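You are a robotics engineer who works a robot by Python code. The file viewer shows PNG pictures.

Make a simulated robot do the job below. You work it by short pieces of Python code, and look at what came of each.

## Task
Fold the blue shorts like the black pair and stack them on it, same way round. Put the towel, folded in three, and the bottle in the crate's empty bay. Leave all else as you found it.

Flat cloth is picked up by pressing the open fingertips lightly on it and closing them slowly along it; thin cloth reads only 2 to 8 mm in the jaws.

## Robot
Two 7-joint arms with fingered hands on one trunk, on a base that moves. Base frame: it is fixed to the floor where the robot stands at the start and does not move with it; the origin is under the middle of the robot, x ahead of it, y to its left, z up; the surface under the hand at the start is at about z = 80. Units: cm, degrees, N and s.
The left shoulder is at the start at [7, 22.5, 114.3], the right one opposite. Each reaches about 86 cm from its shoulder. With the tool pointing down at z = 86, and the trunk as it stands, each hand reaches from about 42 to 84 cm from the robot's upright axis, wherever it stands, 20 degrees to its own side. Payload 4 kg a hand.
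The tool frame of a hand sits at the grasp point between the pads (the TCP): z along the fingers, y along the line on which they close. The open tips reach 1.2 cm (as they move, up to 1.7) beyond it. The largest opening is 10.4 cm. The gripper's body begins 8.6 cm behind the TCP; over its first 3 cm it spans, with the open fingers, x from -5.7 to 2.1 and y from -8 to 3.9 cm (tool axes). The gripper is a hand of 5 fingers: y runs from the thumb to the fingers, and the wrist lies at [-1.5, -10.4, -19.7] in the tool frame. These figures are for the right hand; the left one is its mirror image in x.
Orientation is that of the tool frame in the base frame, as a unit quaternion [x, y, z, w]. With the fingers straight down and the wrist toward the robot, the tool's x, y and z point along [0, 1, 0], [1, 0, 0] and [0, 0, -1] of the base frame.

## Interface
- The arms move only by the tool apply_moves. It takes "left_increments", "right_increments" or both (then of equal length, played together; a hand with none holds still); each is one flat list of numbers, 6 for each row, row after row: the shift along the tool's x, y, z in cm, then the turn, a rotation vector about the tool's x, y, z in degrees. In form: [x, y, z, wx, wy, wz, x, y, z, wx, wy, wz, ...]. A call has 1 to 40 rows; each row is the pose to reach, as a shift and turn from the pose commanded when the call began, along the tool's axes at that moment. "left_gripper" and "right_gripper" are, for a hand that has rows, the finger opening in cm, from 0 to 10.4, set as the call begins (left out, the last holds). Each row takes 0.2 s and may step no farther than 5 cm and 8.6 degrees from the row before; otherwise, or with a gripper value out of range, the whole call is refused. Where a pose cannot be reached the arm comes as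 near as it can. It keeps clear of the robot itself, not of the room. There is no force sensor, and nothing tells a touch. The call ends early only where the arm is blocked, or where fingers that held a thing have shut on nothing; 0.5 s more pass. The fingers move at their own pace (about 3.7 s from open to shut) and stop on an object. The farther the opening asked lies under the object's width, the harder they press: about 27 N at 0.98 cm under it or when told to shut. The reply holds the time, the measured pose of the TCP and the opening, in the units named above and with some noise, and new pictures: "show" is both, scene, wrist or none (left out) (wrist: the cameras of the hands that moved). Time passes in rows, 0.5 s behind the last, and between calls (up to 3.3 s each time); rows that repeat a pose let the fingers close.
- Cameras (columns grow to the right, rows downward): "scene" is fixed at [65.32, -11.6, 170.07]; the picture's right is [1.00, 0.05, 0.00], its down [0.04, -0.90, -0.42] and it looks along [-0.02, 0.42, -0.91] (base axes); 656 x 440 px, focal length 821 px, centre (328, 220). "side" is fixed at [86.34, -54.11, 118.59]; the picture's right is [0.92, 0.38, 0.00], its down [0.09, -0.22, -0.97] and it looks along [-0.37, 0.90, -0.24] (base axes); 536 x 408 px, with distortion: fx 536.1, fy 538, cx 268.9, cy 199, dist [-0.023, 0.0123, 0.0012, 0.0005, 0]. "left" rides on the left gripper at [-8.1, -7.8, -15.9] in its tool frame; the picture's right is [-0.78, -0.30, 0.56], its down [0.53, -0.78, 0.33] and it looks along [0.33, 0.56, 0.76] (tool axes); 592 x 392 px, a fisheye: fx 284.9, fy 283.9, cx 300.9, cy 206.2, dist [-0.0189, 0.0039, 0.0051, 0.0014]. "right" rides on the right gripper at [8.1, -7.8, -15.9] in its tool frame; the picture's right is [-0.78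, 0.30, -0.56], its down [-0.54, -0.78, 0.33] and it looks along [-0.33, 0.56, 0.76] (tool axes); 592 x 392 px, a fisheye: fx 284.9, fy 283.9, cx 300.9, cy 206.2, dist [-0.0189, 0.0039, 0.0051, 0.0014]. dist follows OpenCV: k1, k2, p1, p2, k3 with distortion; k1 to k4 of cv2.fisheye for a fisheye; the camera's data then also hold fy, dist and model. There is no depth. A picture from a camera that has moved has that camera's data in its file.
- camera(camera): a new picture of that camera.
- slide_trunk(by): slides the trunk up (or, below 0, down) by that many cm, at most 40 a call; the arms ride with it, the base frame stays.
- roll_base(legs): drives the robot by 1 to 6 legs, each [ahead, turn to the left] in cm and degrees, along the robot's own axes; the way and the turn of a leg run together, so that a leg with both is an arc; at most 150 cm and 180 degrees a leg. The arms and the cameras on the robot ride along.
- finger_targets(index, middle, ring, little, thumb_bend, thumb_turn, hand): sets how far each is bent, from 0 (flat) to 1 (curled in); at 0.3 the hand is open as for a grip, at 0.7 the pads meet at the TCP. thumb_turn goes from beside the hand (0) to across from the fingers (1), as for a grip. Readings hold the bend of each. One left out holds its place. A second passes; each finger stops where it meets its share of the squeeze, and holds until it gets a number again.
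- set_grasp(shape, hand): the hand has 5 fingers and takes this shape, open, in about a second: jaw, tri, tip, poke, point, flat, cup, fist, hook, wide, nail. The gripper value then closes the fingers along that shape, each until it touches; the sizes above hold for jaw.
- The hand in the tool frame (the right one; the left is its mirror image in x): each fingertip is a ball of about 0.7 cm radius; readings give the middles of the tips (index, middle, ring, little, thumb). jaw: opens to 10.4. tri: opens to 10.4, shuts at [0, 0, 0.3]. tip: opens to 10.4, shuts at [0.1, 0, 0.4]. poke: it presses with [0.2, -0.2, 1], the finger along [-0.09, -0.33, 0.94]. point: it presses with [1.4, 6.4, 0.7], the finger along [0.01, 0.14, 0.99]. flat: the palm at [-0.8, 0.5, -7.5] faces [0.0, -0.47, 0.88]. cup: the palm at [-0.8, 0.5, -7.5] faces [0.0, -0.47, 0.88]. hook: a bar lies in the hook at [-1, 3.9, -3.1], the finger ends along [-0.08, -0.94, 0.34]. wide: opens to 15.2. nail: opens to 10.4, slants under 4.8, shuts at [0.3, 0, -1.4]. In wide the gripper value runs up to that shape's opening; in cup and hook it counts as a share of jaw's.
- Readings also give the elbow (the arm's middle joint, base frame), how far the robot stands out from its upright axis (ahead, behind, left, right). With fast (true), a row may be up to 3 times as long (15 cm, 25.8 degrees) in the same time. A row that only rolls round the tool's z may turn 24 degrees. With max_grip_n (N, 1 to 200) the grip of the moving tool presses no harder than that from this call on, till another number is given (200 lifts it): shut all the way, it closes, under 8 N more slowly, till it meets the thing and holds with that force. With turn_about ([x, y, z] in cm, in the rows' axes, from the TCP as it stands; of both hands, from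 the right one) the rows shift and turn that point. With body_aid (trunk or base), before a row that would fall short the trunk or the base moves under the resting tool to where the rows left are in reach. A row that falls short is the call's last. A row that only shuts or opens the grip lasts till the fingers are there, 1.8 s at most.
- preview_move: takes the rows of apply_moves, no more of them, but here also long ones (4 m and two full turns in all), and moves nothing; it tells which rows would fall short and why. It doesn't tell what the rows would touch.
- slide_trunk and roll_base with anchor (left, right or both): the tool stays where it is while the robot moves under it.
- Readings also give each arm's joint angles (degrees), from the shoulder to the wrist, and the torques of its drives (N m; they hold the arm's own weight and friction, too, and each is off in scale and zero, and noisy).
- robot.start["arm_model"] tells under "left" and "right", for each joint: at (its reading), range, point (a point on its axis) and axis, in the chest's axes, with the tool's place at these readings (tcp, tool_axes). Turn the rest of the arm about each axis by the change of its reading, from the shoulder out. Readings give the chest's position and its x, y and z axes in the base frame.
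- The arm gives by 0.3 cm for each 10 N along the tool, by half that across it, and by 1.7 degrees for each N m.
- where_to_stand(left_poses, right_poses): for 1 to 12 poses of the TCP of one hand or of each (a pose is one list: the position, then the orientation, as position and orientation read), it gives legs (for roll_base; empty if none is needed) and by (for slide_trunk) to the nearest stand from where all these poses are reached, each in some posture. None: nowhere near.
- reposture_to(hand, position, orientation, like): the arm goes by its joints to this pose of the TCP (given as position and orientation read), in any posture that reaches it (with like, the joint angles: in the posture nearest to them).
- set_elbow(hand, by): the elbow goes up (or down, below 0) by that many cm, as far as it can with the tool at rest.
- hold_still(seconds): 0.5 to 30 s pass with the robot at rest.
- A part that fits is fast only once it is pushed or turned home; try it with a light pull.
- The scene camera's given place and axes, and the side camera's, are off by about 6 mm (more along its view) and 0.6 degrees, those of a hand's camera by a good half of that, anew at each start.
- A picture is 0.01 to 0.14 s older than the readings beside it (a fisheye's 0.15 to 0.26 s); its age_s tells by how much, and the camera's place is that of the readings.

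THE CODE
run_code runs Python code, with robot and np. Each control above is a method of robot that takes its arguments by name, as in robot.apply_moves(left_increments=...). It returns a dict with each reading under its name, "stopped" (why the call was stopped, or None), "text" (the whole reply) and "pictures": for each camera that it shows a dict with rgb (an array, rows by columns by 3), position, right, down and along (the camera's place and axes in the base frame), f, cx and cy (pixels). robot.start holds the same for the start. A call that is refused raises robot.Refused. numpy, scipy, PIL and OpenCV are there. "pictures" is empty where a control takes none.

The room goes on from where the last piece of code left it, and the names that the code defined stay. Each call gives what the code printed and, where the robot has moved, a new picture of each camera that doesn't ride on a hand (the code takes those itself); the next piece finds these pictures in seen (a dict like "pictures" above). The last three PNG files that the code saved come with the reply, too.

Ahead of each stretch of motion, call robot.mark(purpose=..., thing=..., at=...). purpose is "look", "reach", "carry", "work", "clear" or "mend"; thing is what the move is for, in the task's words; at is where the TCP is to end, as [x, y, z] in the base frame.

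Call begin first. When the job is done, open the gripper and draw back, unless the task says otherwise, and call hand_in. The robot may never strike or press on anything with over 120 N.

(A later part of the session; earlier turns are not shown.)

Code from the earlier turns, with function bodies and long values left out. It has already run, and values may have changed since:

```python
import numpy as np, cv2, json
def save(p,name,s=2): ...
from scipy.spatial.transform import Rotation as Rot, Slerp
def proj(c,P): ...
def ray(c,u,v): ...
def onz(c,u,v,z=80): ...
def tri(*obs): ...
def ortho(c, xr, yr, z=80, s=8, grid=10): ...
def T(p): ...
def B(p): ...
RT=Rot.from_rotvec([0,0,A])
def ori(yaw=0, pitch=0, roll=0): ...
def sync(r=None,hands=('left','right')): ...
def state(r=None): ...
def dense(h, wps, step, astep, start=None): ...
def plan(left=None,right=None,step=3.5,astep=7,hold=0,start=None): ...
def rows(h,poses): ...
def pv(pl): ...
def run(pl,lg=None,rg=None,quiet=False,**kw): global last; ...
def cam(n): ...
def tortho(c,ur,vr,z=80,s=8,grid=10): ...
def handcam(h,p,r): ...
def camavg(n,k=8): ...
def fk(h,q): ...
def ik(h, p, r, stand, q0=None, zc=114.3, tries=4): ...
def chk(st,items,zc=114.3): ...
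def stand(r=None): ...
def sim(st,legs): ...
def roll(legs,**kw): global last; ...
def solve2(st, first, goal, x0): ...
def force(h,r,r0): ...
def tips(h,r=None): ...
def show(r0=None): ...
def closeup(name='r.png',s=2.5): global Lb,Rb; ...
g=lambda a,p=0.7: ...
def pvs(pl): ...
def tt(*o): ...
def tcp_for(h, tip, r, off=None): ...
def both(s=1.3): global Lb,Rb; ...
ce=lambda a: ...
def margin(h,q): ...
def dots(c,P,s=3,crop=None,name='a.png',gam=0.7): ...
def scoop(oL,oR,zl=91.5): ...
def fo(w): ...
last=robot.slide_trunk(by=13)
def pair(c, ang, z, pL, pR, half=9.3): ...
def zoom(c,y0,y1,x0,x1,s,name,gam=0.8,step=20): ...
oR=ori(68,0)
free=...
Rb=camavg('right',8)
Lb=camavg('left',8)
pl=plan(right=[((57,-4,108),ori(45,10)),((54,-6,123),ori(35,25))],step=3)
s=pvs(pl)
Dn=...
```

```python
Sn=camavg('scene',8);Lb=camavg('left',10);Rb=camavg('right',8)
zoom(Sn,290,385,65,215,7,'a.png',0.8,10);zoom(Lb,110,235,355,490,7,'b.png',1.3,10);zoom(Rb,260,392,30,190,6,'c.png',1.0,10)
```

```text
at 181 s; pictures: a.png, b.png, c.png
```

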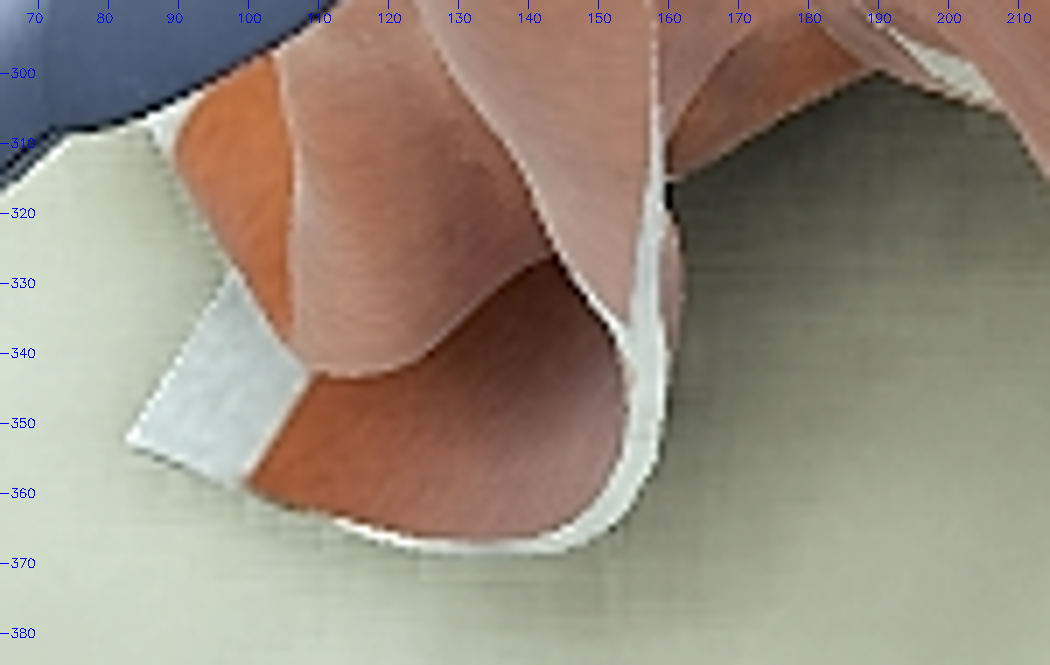

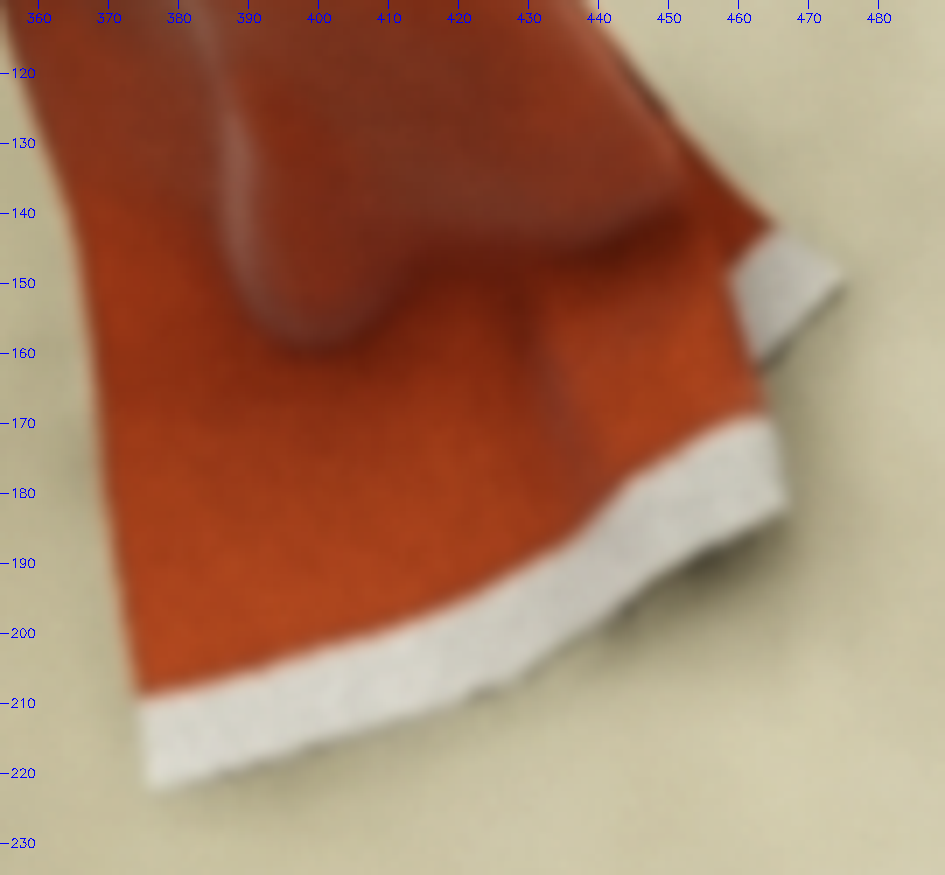

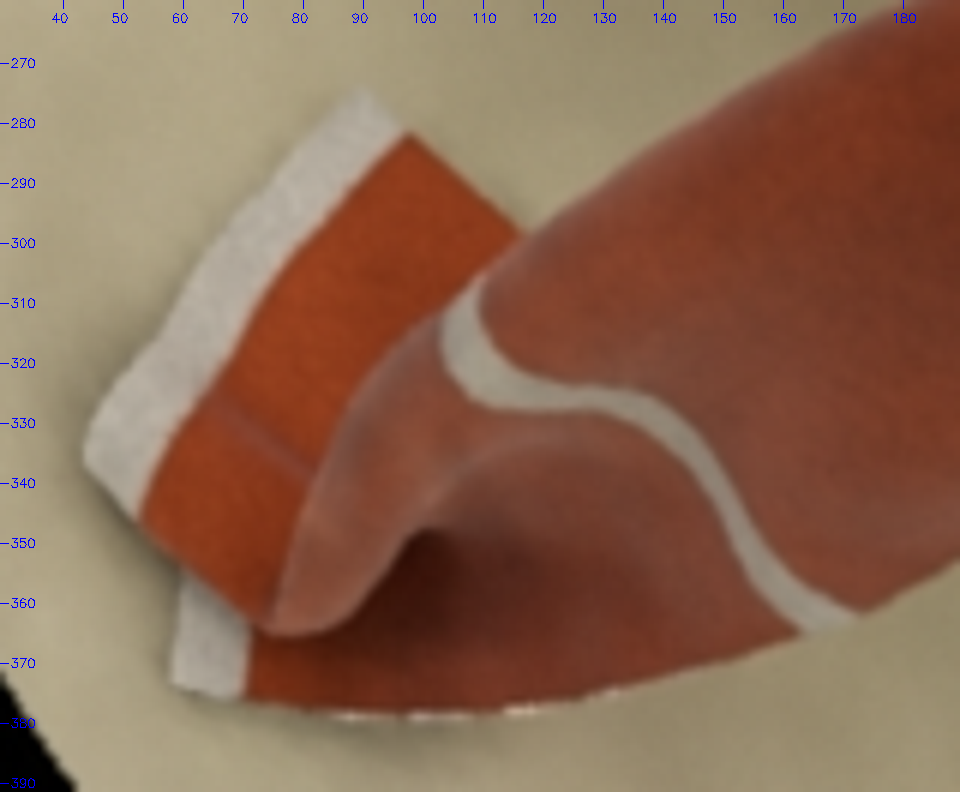

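```python
print('F',tt((Sn,82.5,352),(Dn,140.5,311.5),(Lb,476,149),(Rb,58,373)))
print('band inner',tt((Sn,99.5,359),(Lb,466,142),(Rb,70.5,376)))
print('band meets pleat',T(onz(Sn,97.5,328,80.5)).round(1),T(onz(Lb,463,162,80.5)).round(1))
print('pleat end',tt((Lb,467,182),(Rb,43.5,335)),'E',tt((Lb,376,222),(Rb,90,274)))
print('edge touchdown',tt((Sn,125,367),(Dn,155,316)))
print(T(onz(Sn,115,343,84)).round(1),T(onz(Rb,80,365,84)).round(1))
```

```text
F (array([38.7,  1.4, 80.6]), [0.17, 0.55, 0.44, 0.76])
band inner (array([40.6,  0.3, 81.2]), [0.13, 0.44, 0.5])
band meets pleat [40.7  4.  80.5] [40.5  3.6 80.5]
pleat end (array([39.6,  8. , 82.6]), [0.35, 0.35]) E (array([53.2, 16. , 81.6]), [0.37, 0.37])
edge touchdown (array([42.5, -1.6, 81. ]), [0.76, 0.76])
[43.   0.5 84. ] [43.4  0.9 84. ]
at 181 s; pictures: none, as the robot has not moved
```

```python
robot.mark(purpose='reach',thing='second corner of the towel',at=B((40,1.6,81.1)).tolist())
oL=ori(13,4);d=np.array([np.cos(np.radians(13)),np.sin(np.radians(13)),0]);F0=np.array([38.7,1.3,0])
pl=plan(left=[((36,8,95),ori(0,4)),(F0+d*-1.6+(0,0,85),oL),(F0+d*-1.4+(0,0,81.9),oL),(F0+d*1.45+(0,0,81.9),oL)],step=2.5,astep=7)
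s=pvs(pl);print(s)
if 'every row' in s:
    run(pl,lg=3.5);free=last;show()
    Lb=camavg('left',4);zoom(Lb,130,392,200,480,4,'a.png',1.0)
```

```text
every row is in reach
left T [40.07  1.66 81.9 ] cmdT [40.11  1.63 81.9 ] angerr 0.3 w 3.36 q [62.9, 2.1, -110.6, 91.6, 23.6, -90.1, 118.6] elb [ 31.  29. 112.]
right T [ 54.    -6.07 122.98] cmdT [ 54.  -6. 123.] angerr 0.3 w 0.0 q [92.7, 56.5, -76.7, 111.5, 71.9, -46.3, 28.2] elb [ 22. -41. 129.]
t 185.1 stopped None base [-6.75, 5.86, 16.3] chest [-6.8, 6.1, 127.27]
left tips [[42.71, 1.59, 81.73], [42.21, 3.34, 81.69], [41.89, 4.89, 82.03], [41.67, 6.46, 83.31], [37.68, 1.11, 81.44]] bend [0.56, 0.57, 0.57, 0.56, 0.57, 1.0] F 
right tips [[54.2, -4.69, 122.73], [54.81, -6.61, 122.66], [55.55, -8.37, 122.92], [56.19, -9.76, 124.19], [53.18, -6.22, 122.16]] bend [0.65, 0.71, 0.72, 0.72, 0.7, 1.0] F
at 185 s; pictures: scene, side, a.png
```

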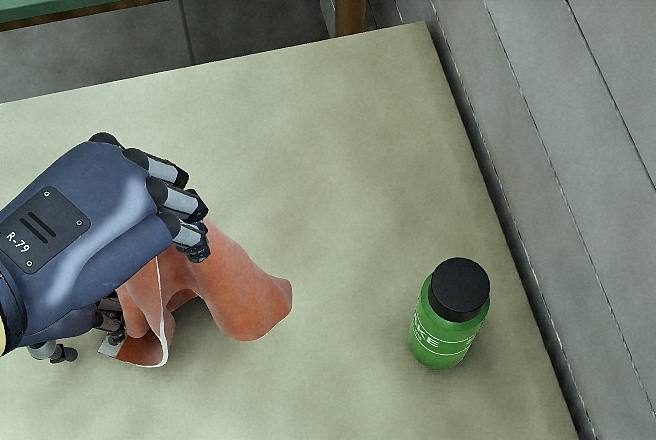

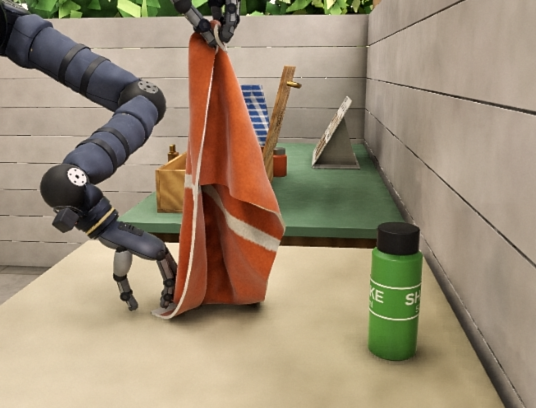

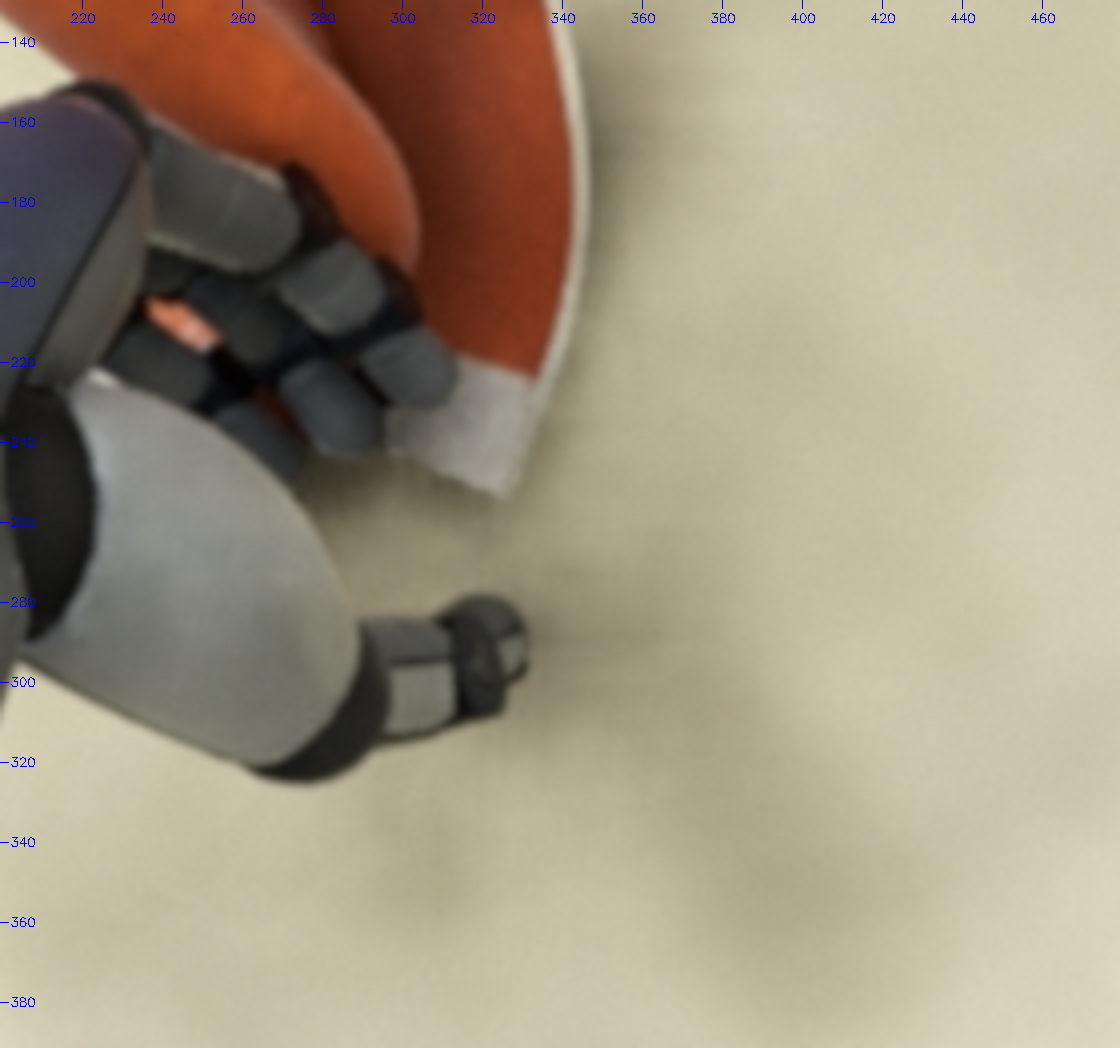

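```python
print(T(onz(Lb,325,254,80.6)).round(1),tt((Lb,325,254),(seen['scene'],98,351)))
c0=np.array([41.4,1.45,0])
run(plan(left=[(c0+(0,0,81.8),oL),(c0+(0,0,80.95),oL)],step=0.7));show(free)
Lb=camavg('left',3);zoom(Lb,130,392,200,480,3,'a.png',1.0)
run(plan(left=[(c0+d*1.5+(0,0,80.9),oL)],step=0.26,hold=3),lg=0,max_grip_n=20);show(free)
Lb=camavg('left',3);zoom(Lb,130,392,200,480,3,'b.png',1.0)
```

```text
[40.4  0.7 80.6] (array([40.5,  1.1, 80.4]), [0.27, 0.27])
left T [41.37  1.35 81.34] cmdT [41.4   1.45 80.95] angerr 0.2 w 3.39 q [63.2, 1.3, -110.8, 88.2, 24.1, -87.4, 117.8] elb [ 31.  29. 112.]
right T [ 53.92  -6.02 122.99] cmdT [ 54.  -6. 123.] angerr 0.2 w 0.0 q [92.7, 56.5, -76.7, 111.5, 71.9, -46.2, 28.2] elb [ 22. -41. 129.]
t 187.8 stopped None base [-6.75, 5.86, 16.3] chest [-6.9, 6.12, 127.24]
left tips [[44.02, 1.28, 81.17], [43.51, 3.03, 81.12], [43.2, 4.58, 81.45], [42.98, 6.15, 82.72], [38.99, 0.8, 80.88]] bend [0.56, 0.57, 0.57, 0.56, 0.57, 1.0] F [-1.5  1.3 10.5]
right tips [[54.11, -4.63, 122.73], [54.72, -6.55, 122.67], [55.46, -8.31, 122.94], [56.1, -9.7, 124.21], [53.09, -6.17, 122.17]] bend [0.65, 0.71, 0.72, 0.72, 0.7, 1.0] F [-0.5 -0.6 -0.6]
left T [42.95  1.65 81.38] cmdT [42.86  1.79 80.9 ] angerr 0.3 w 0.0 q [63.6, 1.8, -110.2, 86.4, 24.1, -85.6, 116.3] elb [ 32.  29. 112.]
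right T [ 53.93  -6.06 123.02] cmdT [ 54.  -6. 123.] angerr 0.3 w 0.0 q [92.8, 56.5, -76.6, 111.5, 72.0, -46.3, 28.2] elb [ 22. -41. 129.]
t 190.4 stopped None base [-6.75, 5.86, 16.3] chest [-6.88, 6.09, 127.23]
left tips [[43.41, 1.02, 80.94], [42.85, 2.79, 80.95], [42.22, 4.41, 81.28], [42.02, 5.84, 82.61], [42.38, 1.55, 80.94]] bend [0.7, 0.71, 0.72, 0.71, 0.7, 1.0] F [ 0.2 -0.2  8.8]
right tips [[54.13, -4.68, 122.77], [54.74, -6.6, 122.7], [55.48, -8.36, 122.96], [56.12, -9.75, 124.23], [53.11, -6.21, 122.2]] bend [0.65, 0.71, 0.72, 0.72, 0.7, 1.0] F [-0.4 -0.6 -0. ]
at 190 s; pictures: scene, side, a.png, b.png
```

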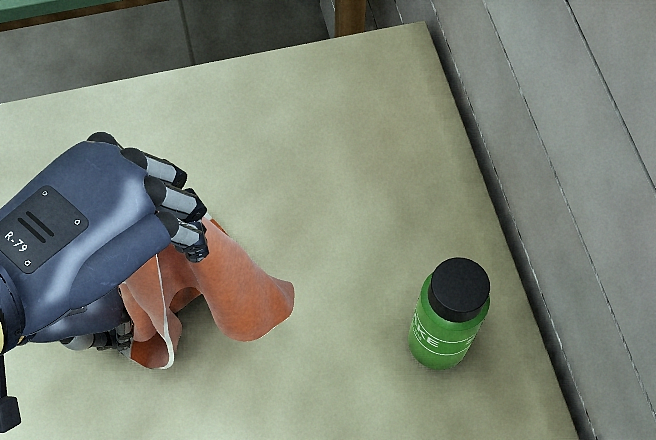

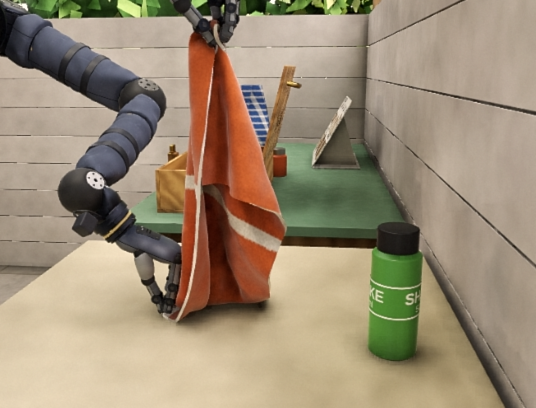

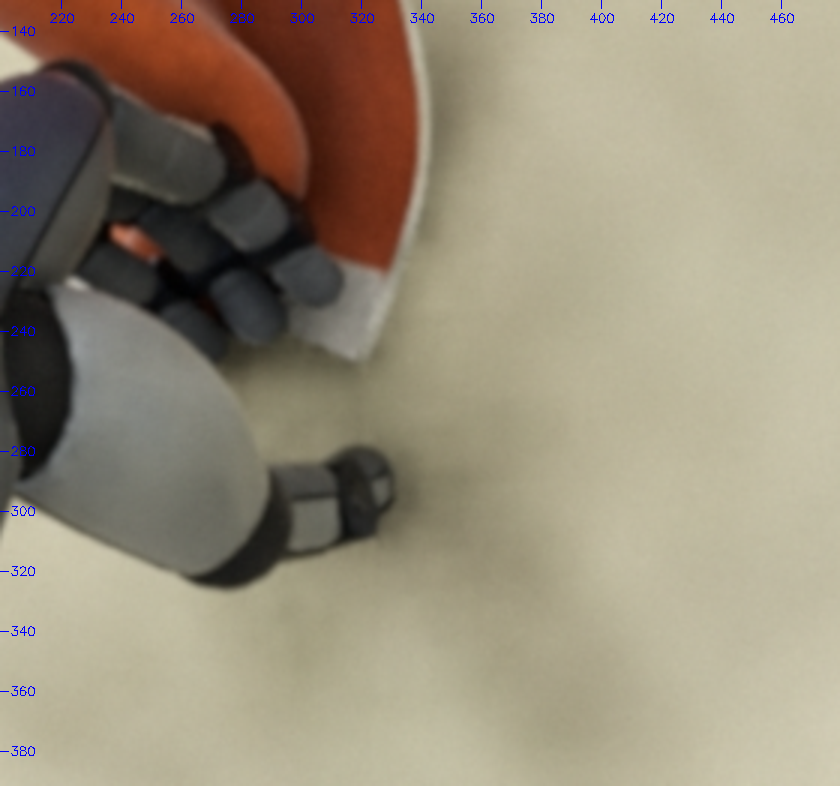

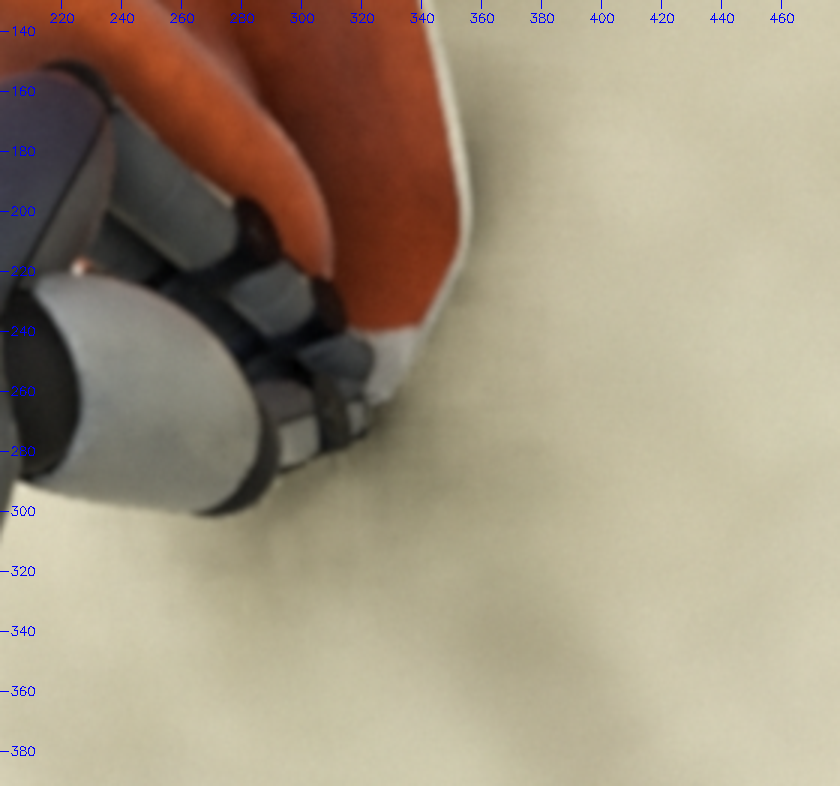

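```python
run(plan(left=[((42.3,1.9,84.5),oL)],step=1.0));show(free)
Lb=camavg('left',3);zoom(Lb,130,392,200,480,3.5,'b.png',1.0)
Dn=camavg('side',3);zoom(Dn,240,340,110,290,5,'a.png',1.0)
```

```text
left T [42.26  1.96 84.55] cmdT [42.3  1.9 84.5] angerr 0.2 w 0.0 q [66.4, 3.3, -108.4, 92.5, 26.6, -89.8, 116.1] elb [ 32.  30. 113.]
right T [ 54.02  -6.05 123.02] cmdT [ 54.  -6. 123.] angerr 0.3 w 0.0 q [92.8, 56.5, -76.6, 111.4, 72.0, -46.3, 28.2] elb [ 22. -41. 129.]
t 191.7 stopped None base [-6.75, 5.86, 16.3] chest [-6.8, 6.12, 127.27]
left tips [[42.91, 1.41, 84.1], [42.0, 2.96, 84.18], [41.69, 4.67, 84.47], [41.34, 6.15, 85.79], [42.17, 1.92, 84.32]] bend [0.69, 0.72, 0.72, 0.71, 0.7, 1.0] F [-1.8  0.3  1.2]
right tips [[54.22, -4.66, 122.77], [54.82, -6.58, 122.7], [55.57, -8.34, 122.96], [56.21, -9.73, 124.23], [53.19, -6.2, 122.2]] bend [0.65, 0.71, 0.72, 0.72, 0.7, 1.0] F [1.7 0.5 0.5]
at 192 s; pictures: scene, side, b.png, a.png
```

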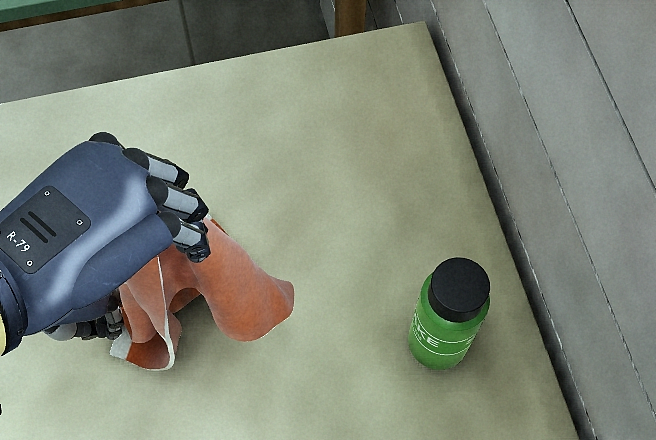

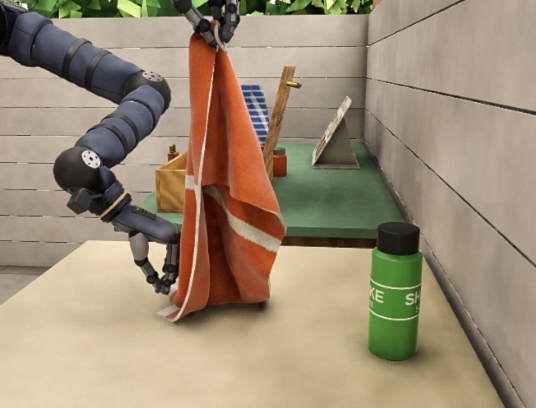

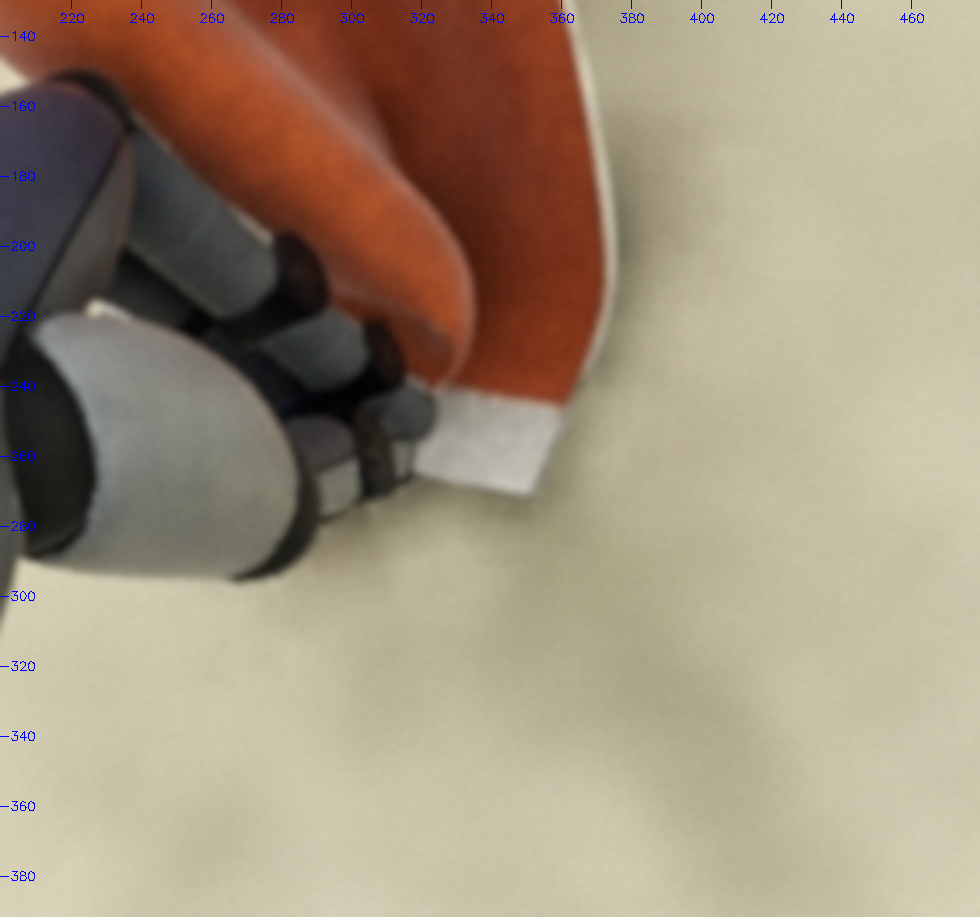

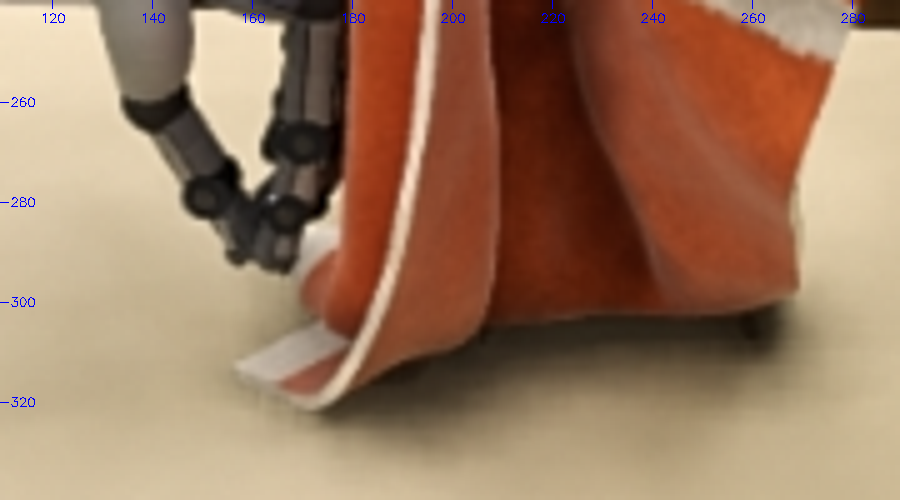

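```python
def side(psi,al=20,tw=0):
    p=np.radians(psi);a=np.radians(al)
    z=np.array([np.cos(p)*np.cos(a),np.sin(p)*np.cos(a),-np.sin(a)]);y=np.array([-np.sin(p),np.cos(p),0]);x=np.cross(y,z)
    return RT*Rot.from_matrix(np.array([x,y,z]).T)*Rot.from_euler('z',tw,degrees=True)
for psi in(-10,-30,-50): print(psi,ik('left',(48,3,92),side(psi),stand(),zc=127.3))
robot.mark(purpose='mend',thing='second corner of the towel',at=B((48,3,92)).tolist())
pl=plan(left=[((36,7,89),ori(10,15)),((36,13,95),side(-35))],right=[((53.5,-5,127),ori(25,28)),((51,1,138),ori(-25,35))],step=2.5,astep=7)
print(pvs(pl))
```

```text
-10 (np.float64(0.0), [27.0, -4.0, -74.0, 80.0, -49.0, -102.0, 170.0], [18.0, 26.0, 98.0])
-30 (np.float64(0.0), [23.0, 8.0, -72.0, 94.0, -49.0, -82.0, 162.0], [16.0, 33.0, 97.0])
-50 (np.float64(0.0), [29.0, 22.0, -76.0, 101.0, -40.0, -63.0, 162.0], [18.0, 40.0, 100.0])
every row is in reach
at 192 s; pictures: scene, side
```

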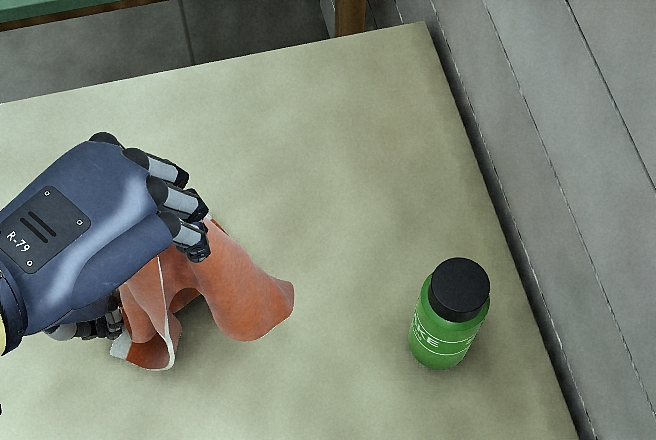

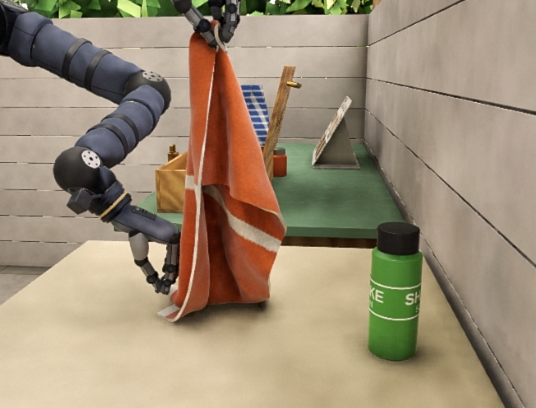

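```python
run(pl,lg=5);both(1.4)
Dn=camavg('side',6);zoom(Dn,100,340,100,340,4,'a.png',1.0)
```

```text
left T [36.06 13.01 94.95] cmdT [36. 13. 95.] angerr 0.2 w 4.97 q [26.9, 32.9, -92.6, 125.3, -48.6, -97.1, 168.3] elb [ 15.  46. 101.]
right T [ 51.01   0.8  137.97] cmdT [ 51.   1. 138.] angerr 0.2 w 0.0 q [124.9, 17.5, -90.0, 102.6, 53.2, -110.4, 93.9] elb [ 28. -23. 146.]
t 195.8 stopped None base [-6.75, 5.86, 16.3] chest [-6.74, 6.08, 127.25]
at 197 s; pictures: scene, side, r.png, a.png
```

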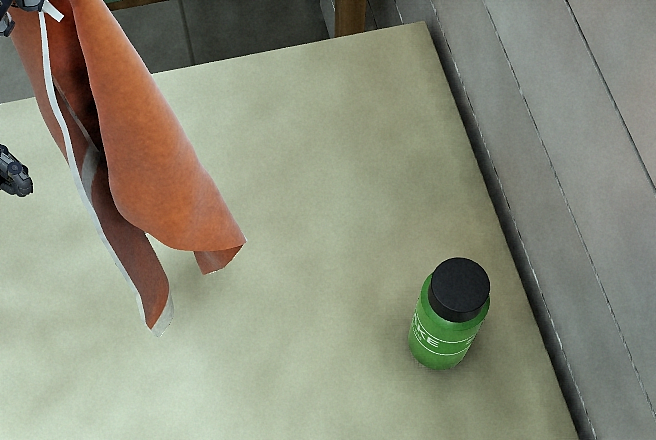

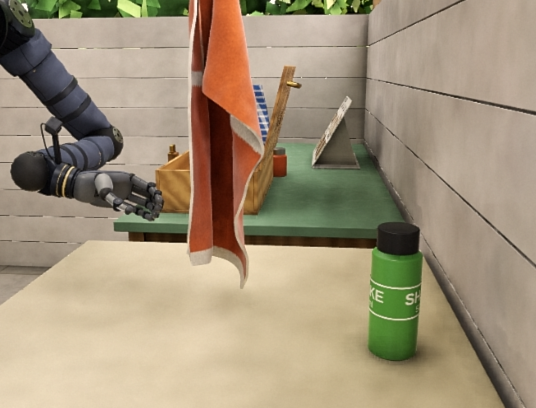

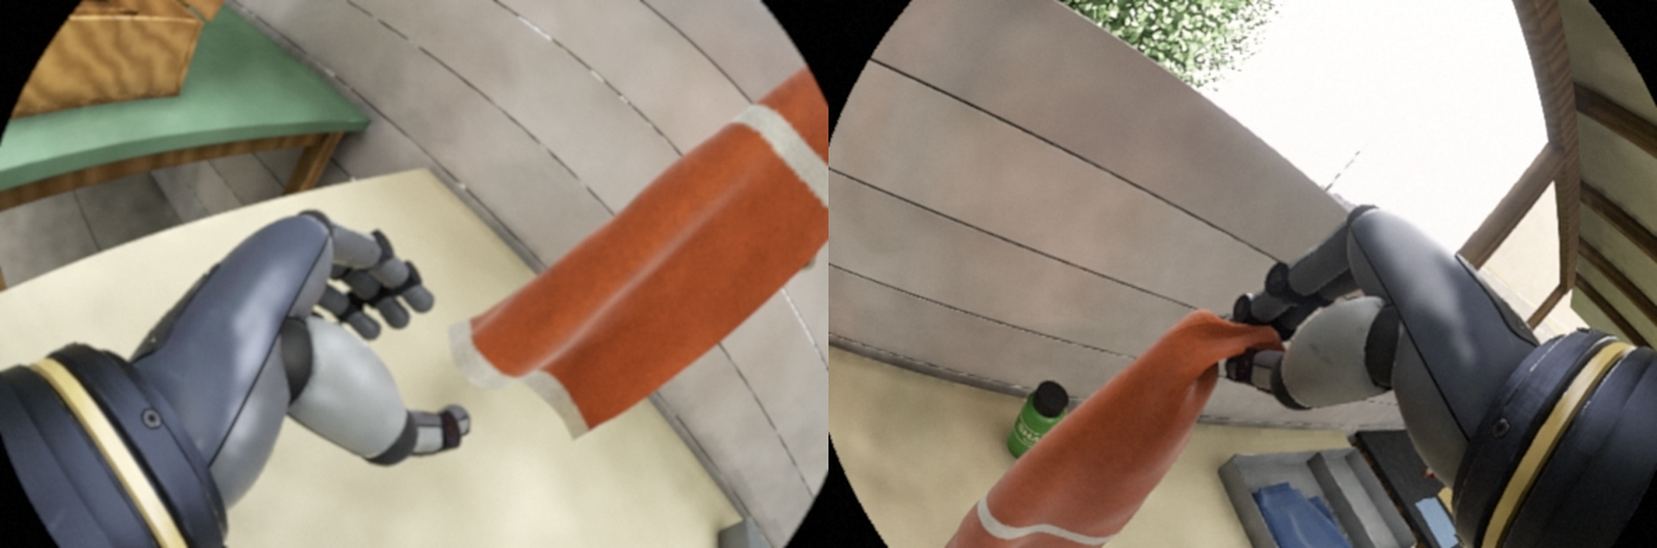

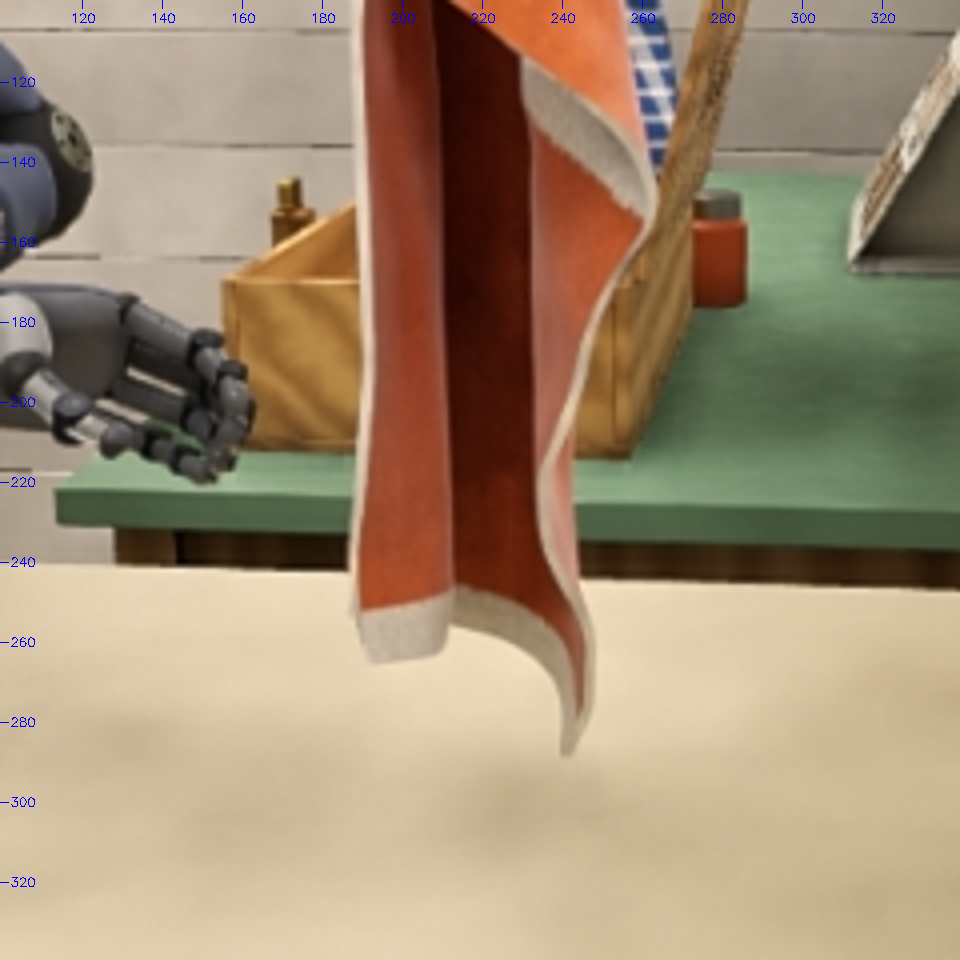

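```python
Sn=camavg('scene',6);Lb=camavg('left',8);Dn=camavg('side',6)
zoom(Sn,220,350,100,260,6,'a.png',0.8,10);zoom(Lb,200,330,310,480,6,'b.png',1.2,10)
print('F',tt((Lb,410,313),(Dn,187.5,252),(Sn,146,326)))
print('F2',tt((Lb,410,313),(Dn,192,265),(Sn,160,337)))
```

```text
F (array([47.1, -0.6, 90.8]), [0.44, 0.57, 0.49])
F2 (array([48.3, -1.6, 89.5]), [0.3, 0.45, 0.41])
at 200 s; pictures: a.png, b.png
```

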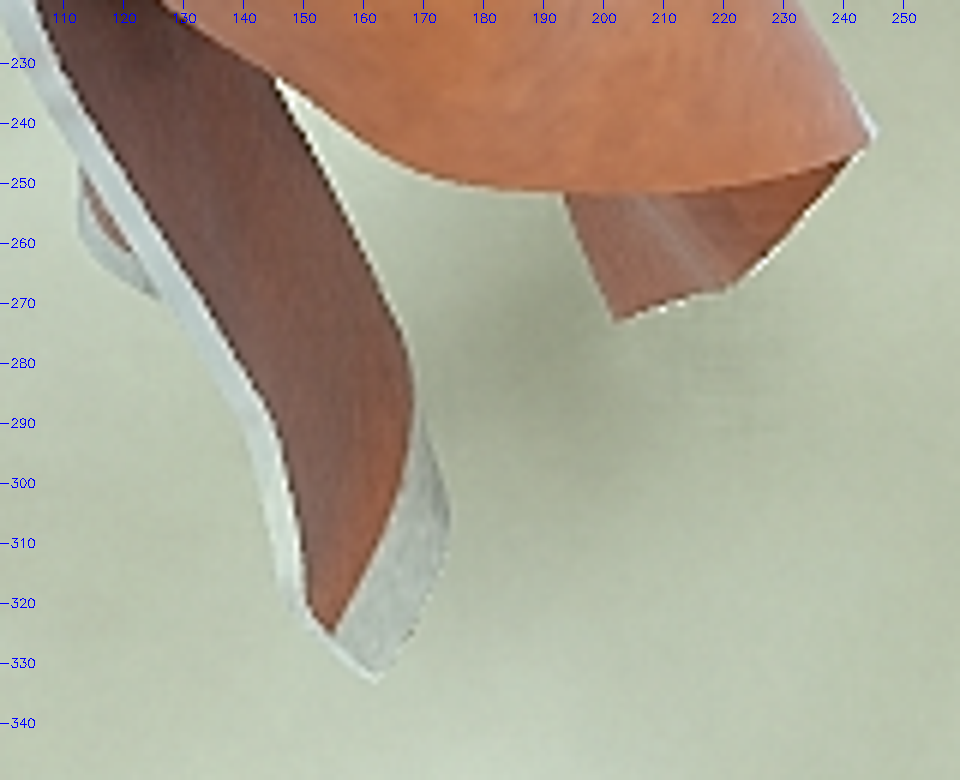

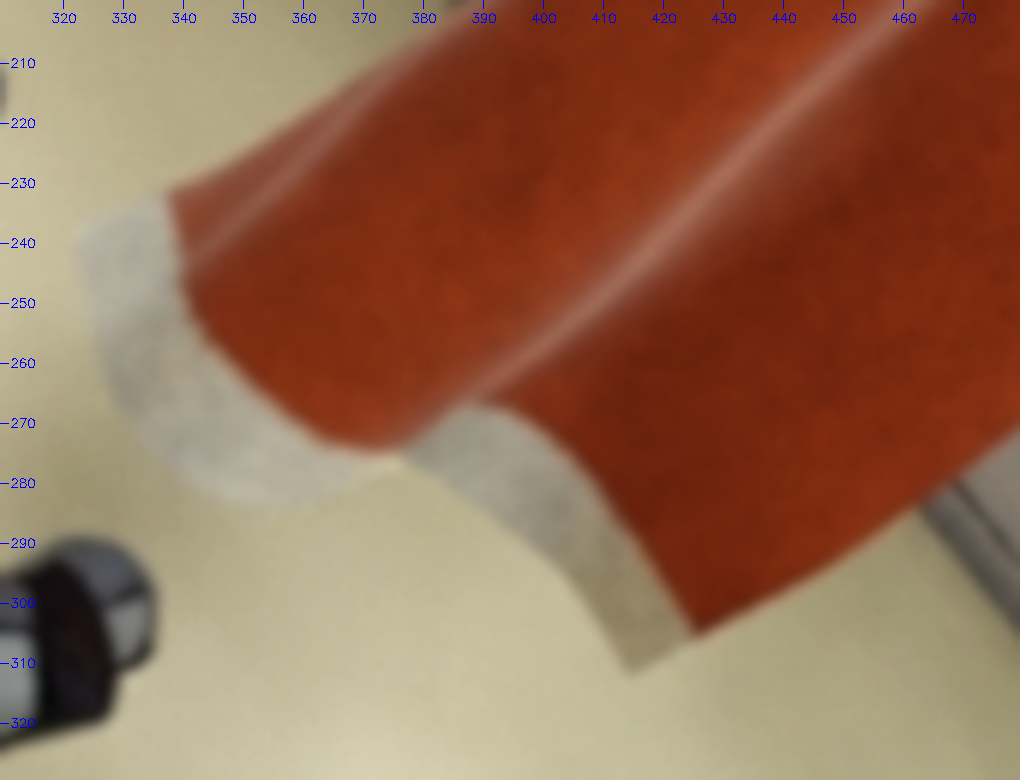

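```python
Sn=camavg('scene',4);Lb=camavg('left',6);Dn=camavg('side',4)
zoom(Sn,220,350,100,260,5,'a.png',0.8,10);zoom(Lb,200,330,310,480,5,'b.png',1.2,10);zoom(Dn,200,300,160,280,6,'c.png',1.0,10)
```

```text
at 200 s; pictures: a.png, b.png, c.png
```

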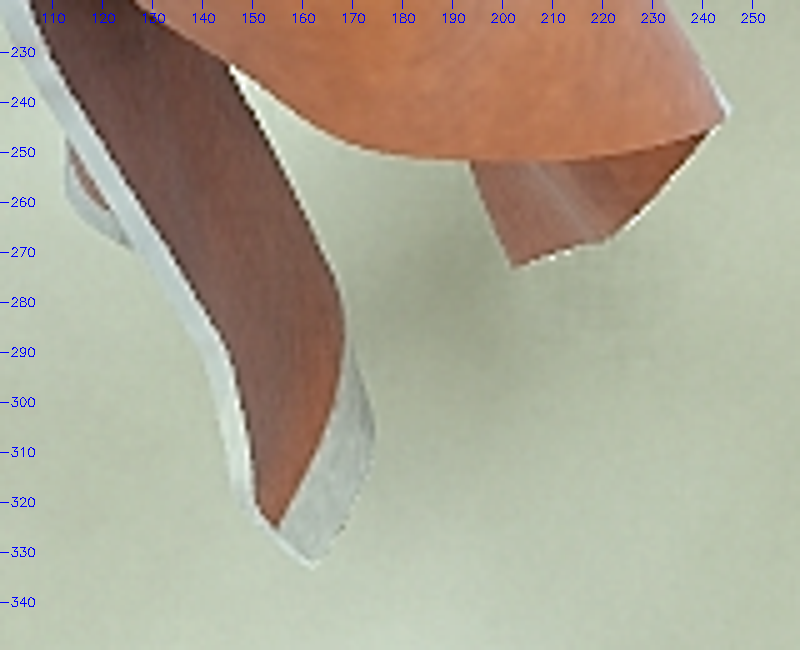

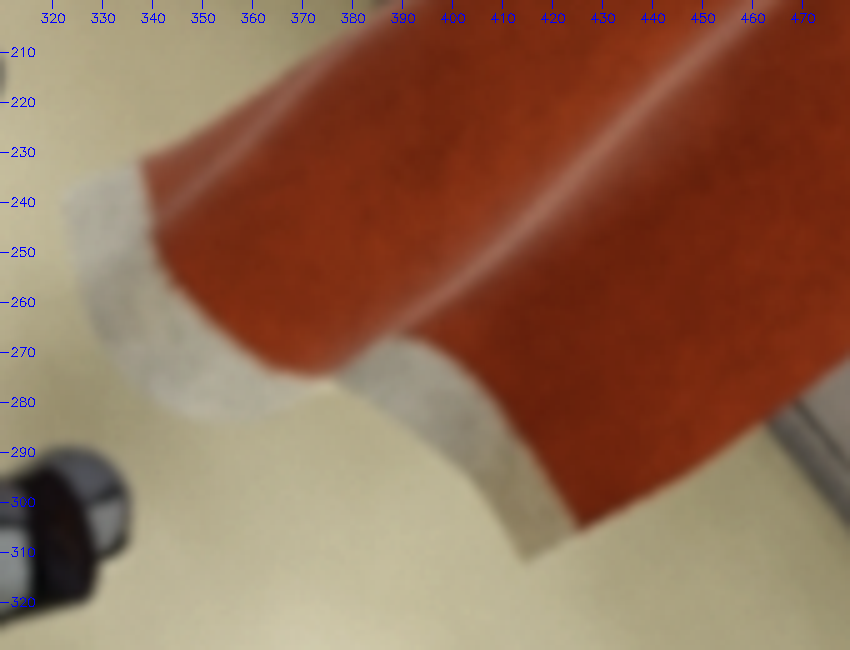

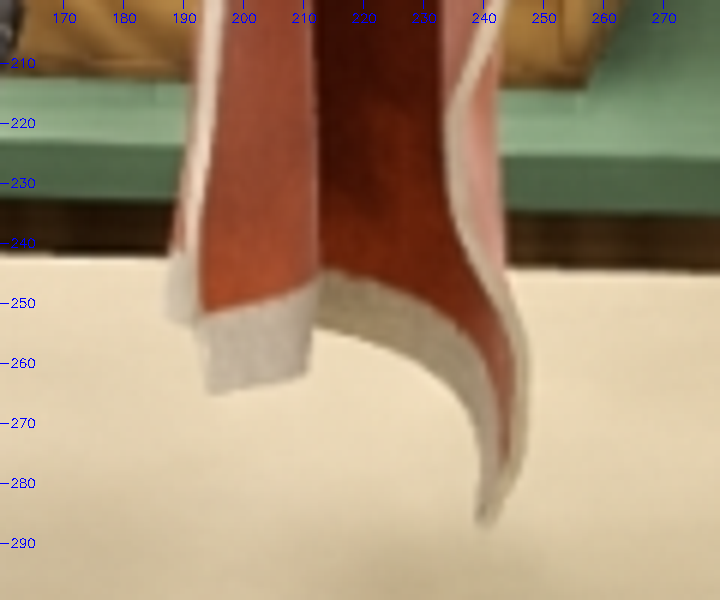

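```python
print('F',tt((Lb,414.5,312),(Dn,194,265),(Sn,162,333)),'bend',tt((Dn,210,262),(Sn,174,308)),'E',tt((Dn,240,287),(Sn,202,273)))
for yl in (-70,-90):
  print(yl,ik('left',(36,0,92),ori(yl,0,-55),stand(),zc=127.3,q0=[40,60,-50,100,90,-60,0]))
pl=plan(left=[((37,19,96),ori(-20,10,-35)),((44,10,98),ori(-75,0,-50))],right=[((42,1,138),ori(45,38)),((34,0,138),ori(112,40))],step=2.5,astep=6)
print(len(pl['left']),pvs(pl))
```

```text
F (array([48.6, -1.7, 89.8]), [0.06, 0.37, 0.32]) bend (array([50.3,  0.9, 89.3]), [0.17, 0.17]) E (array([53.7,  6.8, 82.8]), [0.16, 0.16])
-70 (np.float64(0.0), [51.0, 18.0, -72.0, 71.0, 117.0, -66.0, -20.0], [28.0, 38.0, 108.0])
-90 (np.float64(0.0), [53.0, 3.0, -64.0, 49.0, 110.0, -91.0, -33.0], [29.0, 30.0, 108.0])
25 every row is in reach
at 200 s; pictures: scene, side
```

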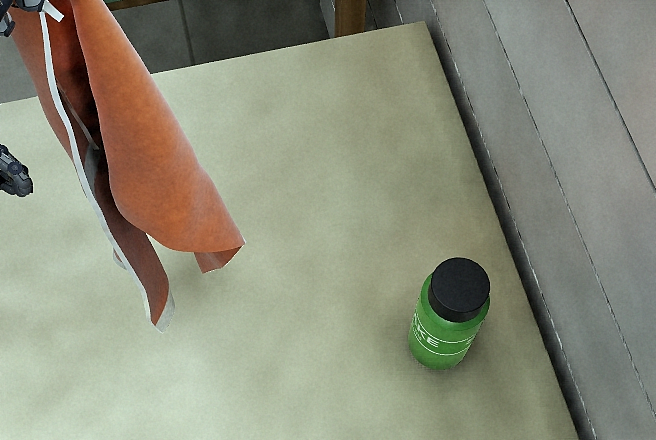

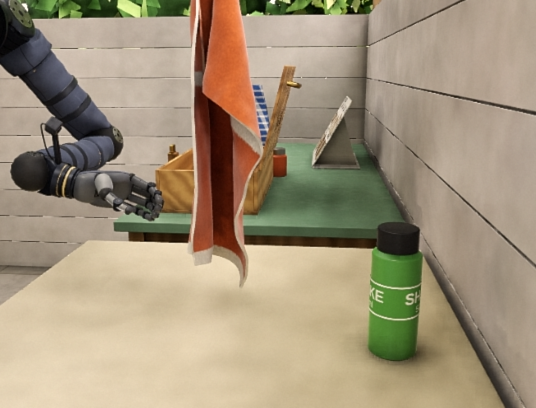

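```python
import inspect
print(state())
sc=cam('scene'); sd=cam('side')
save(sc['rgb'],'sc.png',2); save(sd['rgb'],'sd.png',2)
both(1)
```

```text
left T [36.06 13.01 94.95] cmdT [36. 13. 95.] angerr 0.2 w 4.97 q [26.9, 32.9, -92.6, 125.3, -48.6, -97.1, 168.3] elb [ 15.  46. 101.]
right T [ 51.01   0.8  137.97] cmdT [ 51.   1. 138.] angerr 0.2 w 0.0 q [124.9, 17.5, -90.0, 102.6, 53.2, -110.4, 93.9] elb [ 28. -23. 146.]
t 195.8 stopped None base [-6.75, 5.86, 16.3] chest [-6.74, 6.08, 127.25]
None
at 200 s; pictures: sc.png, sd.png, r.png
```

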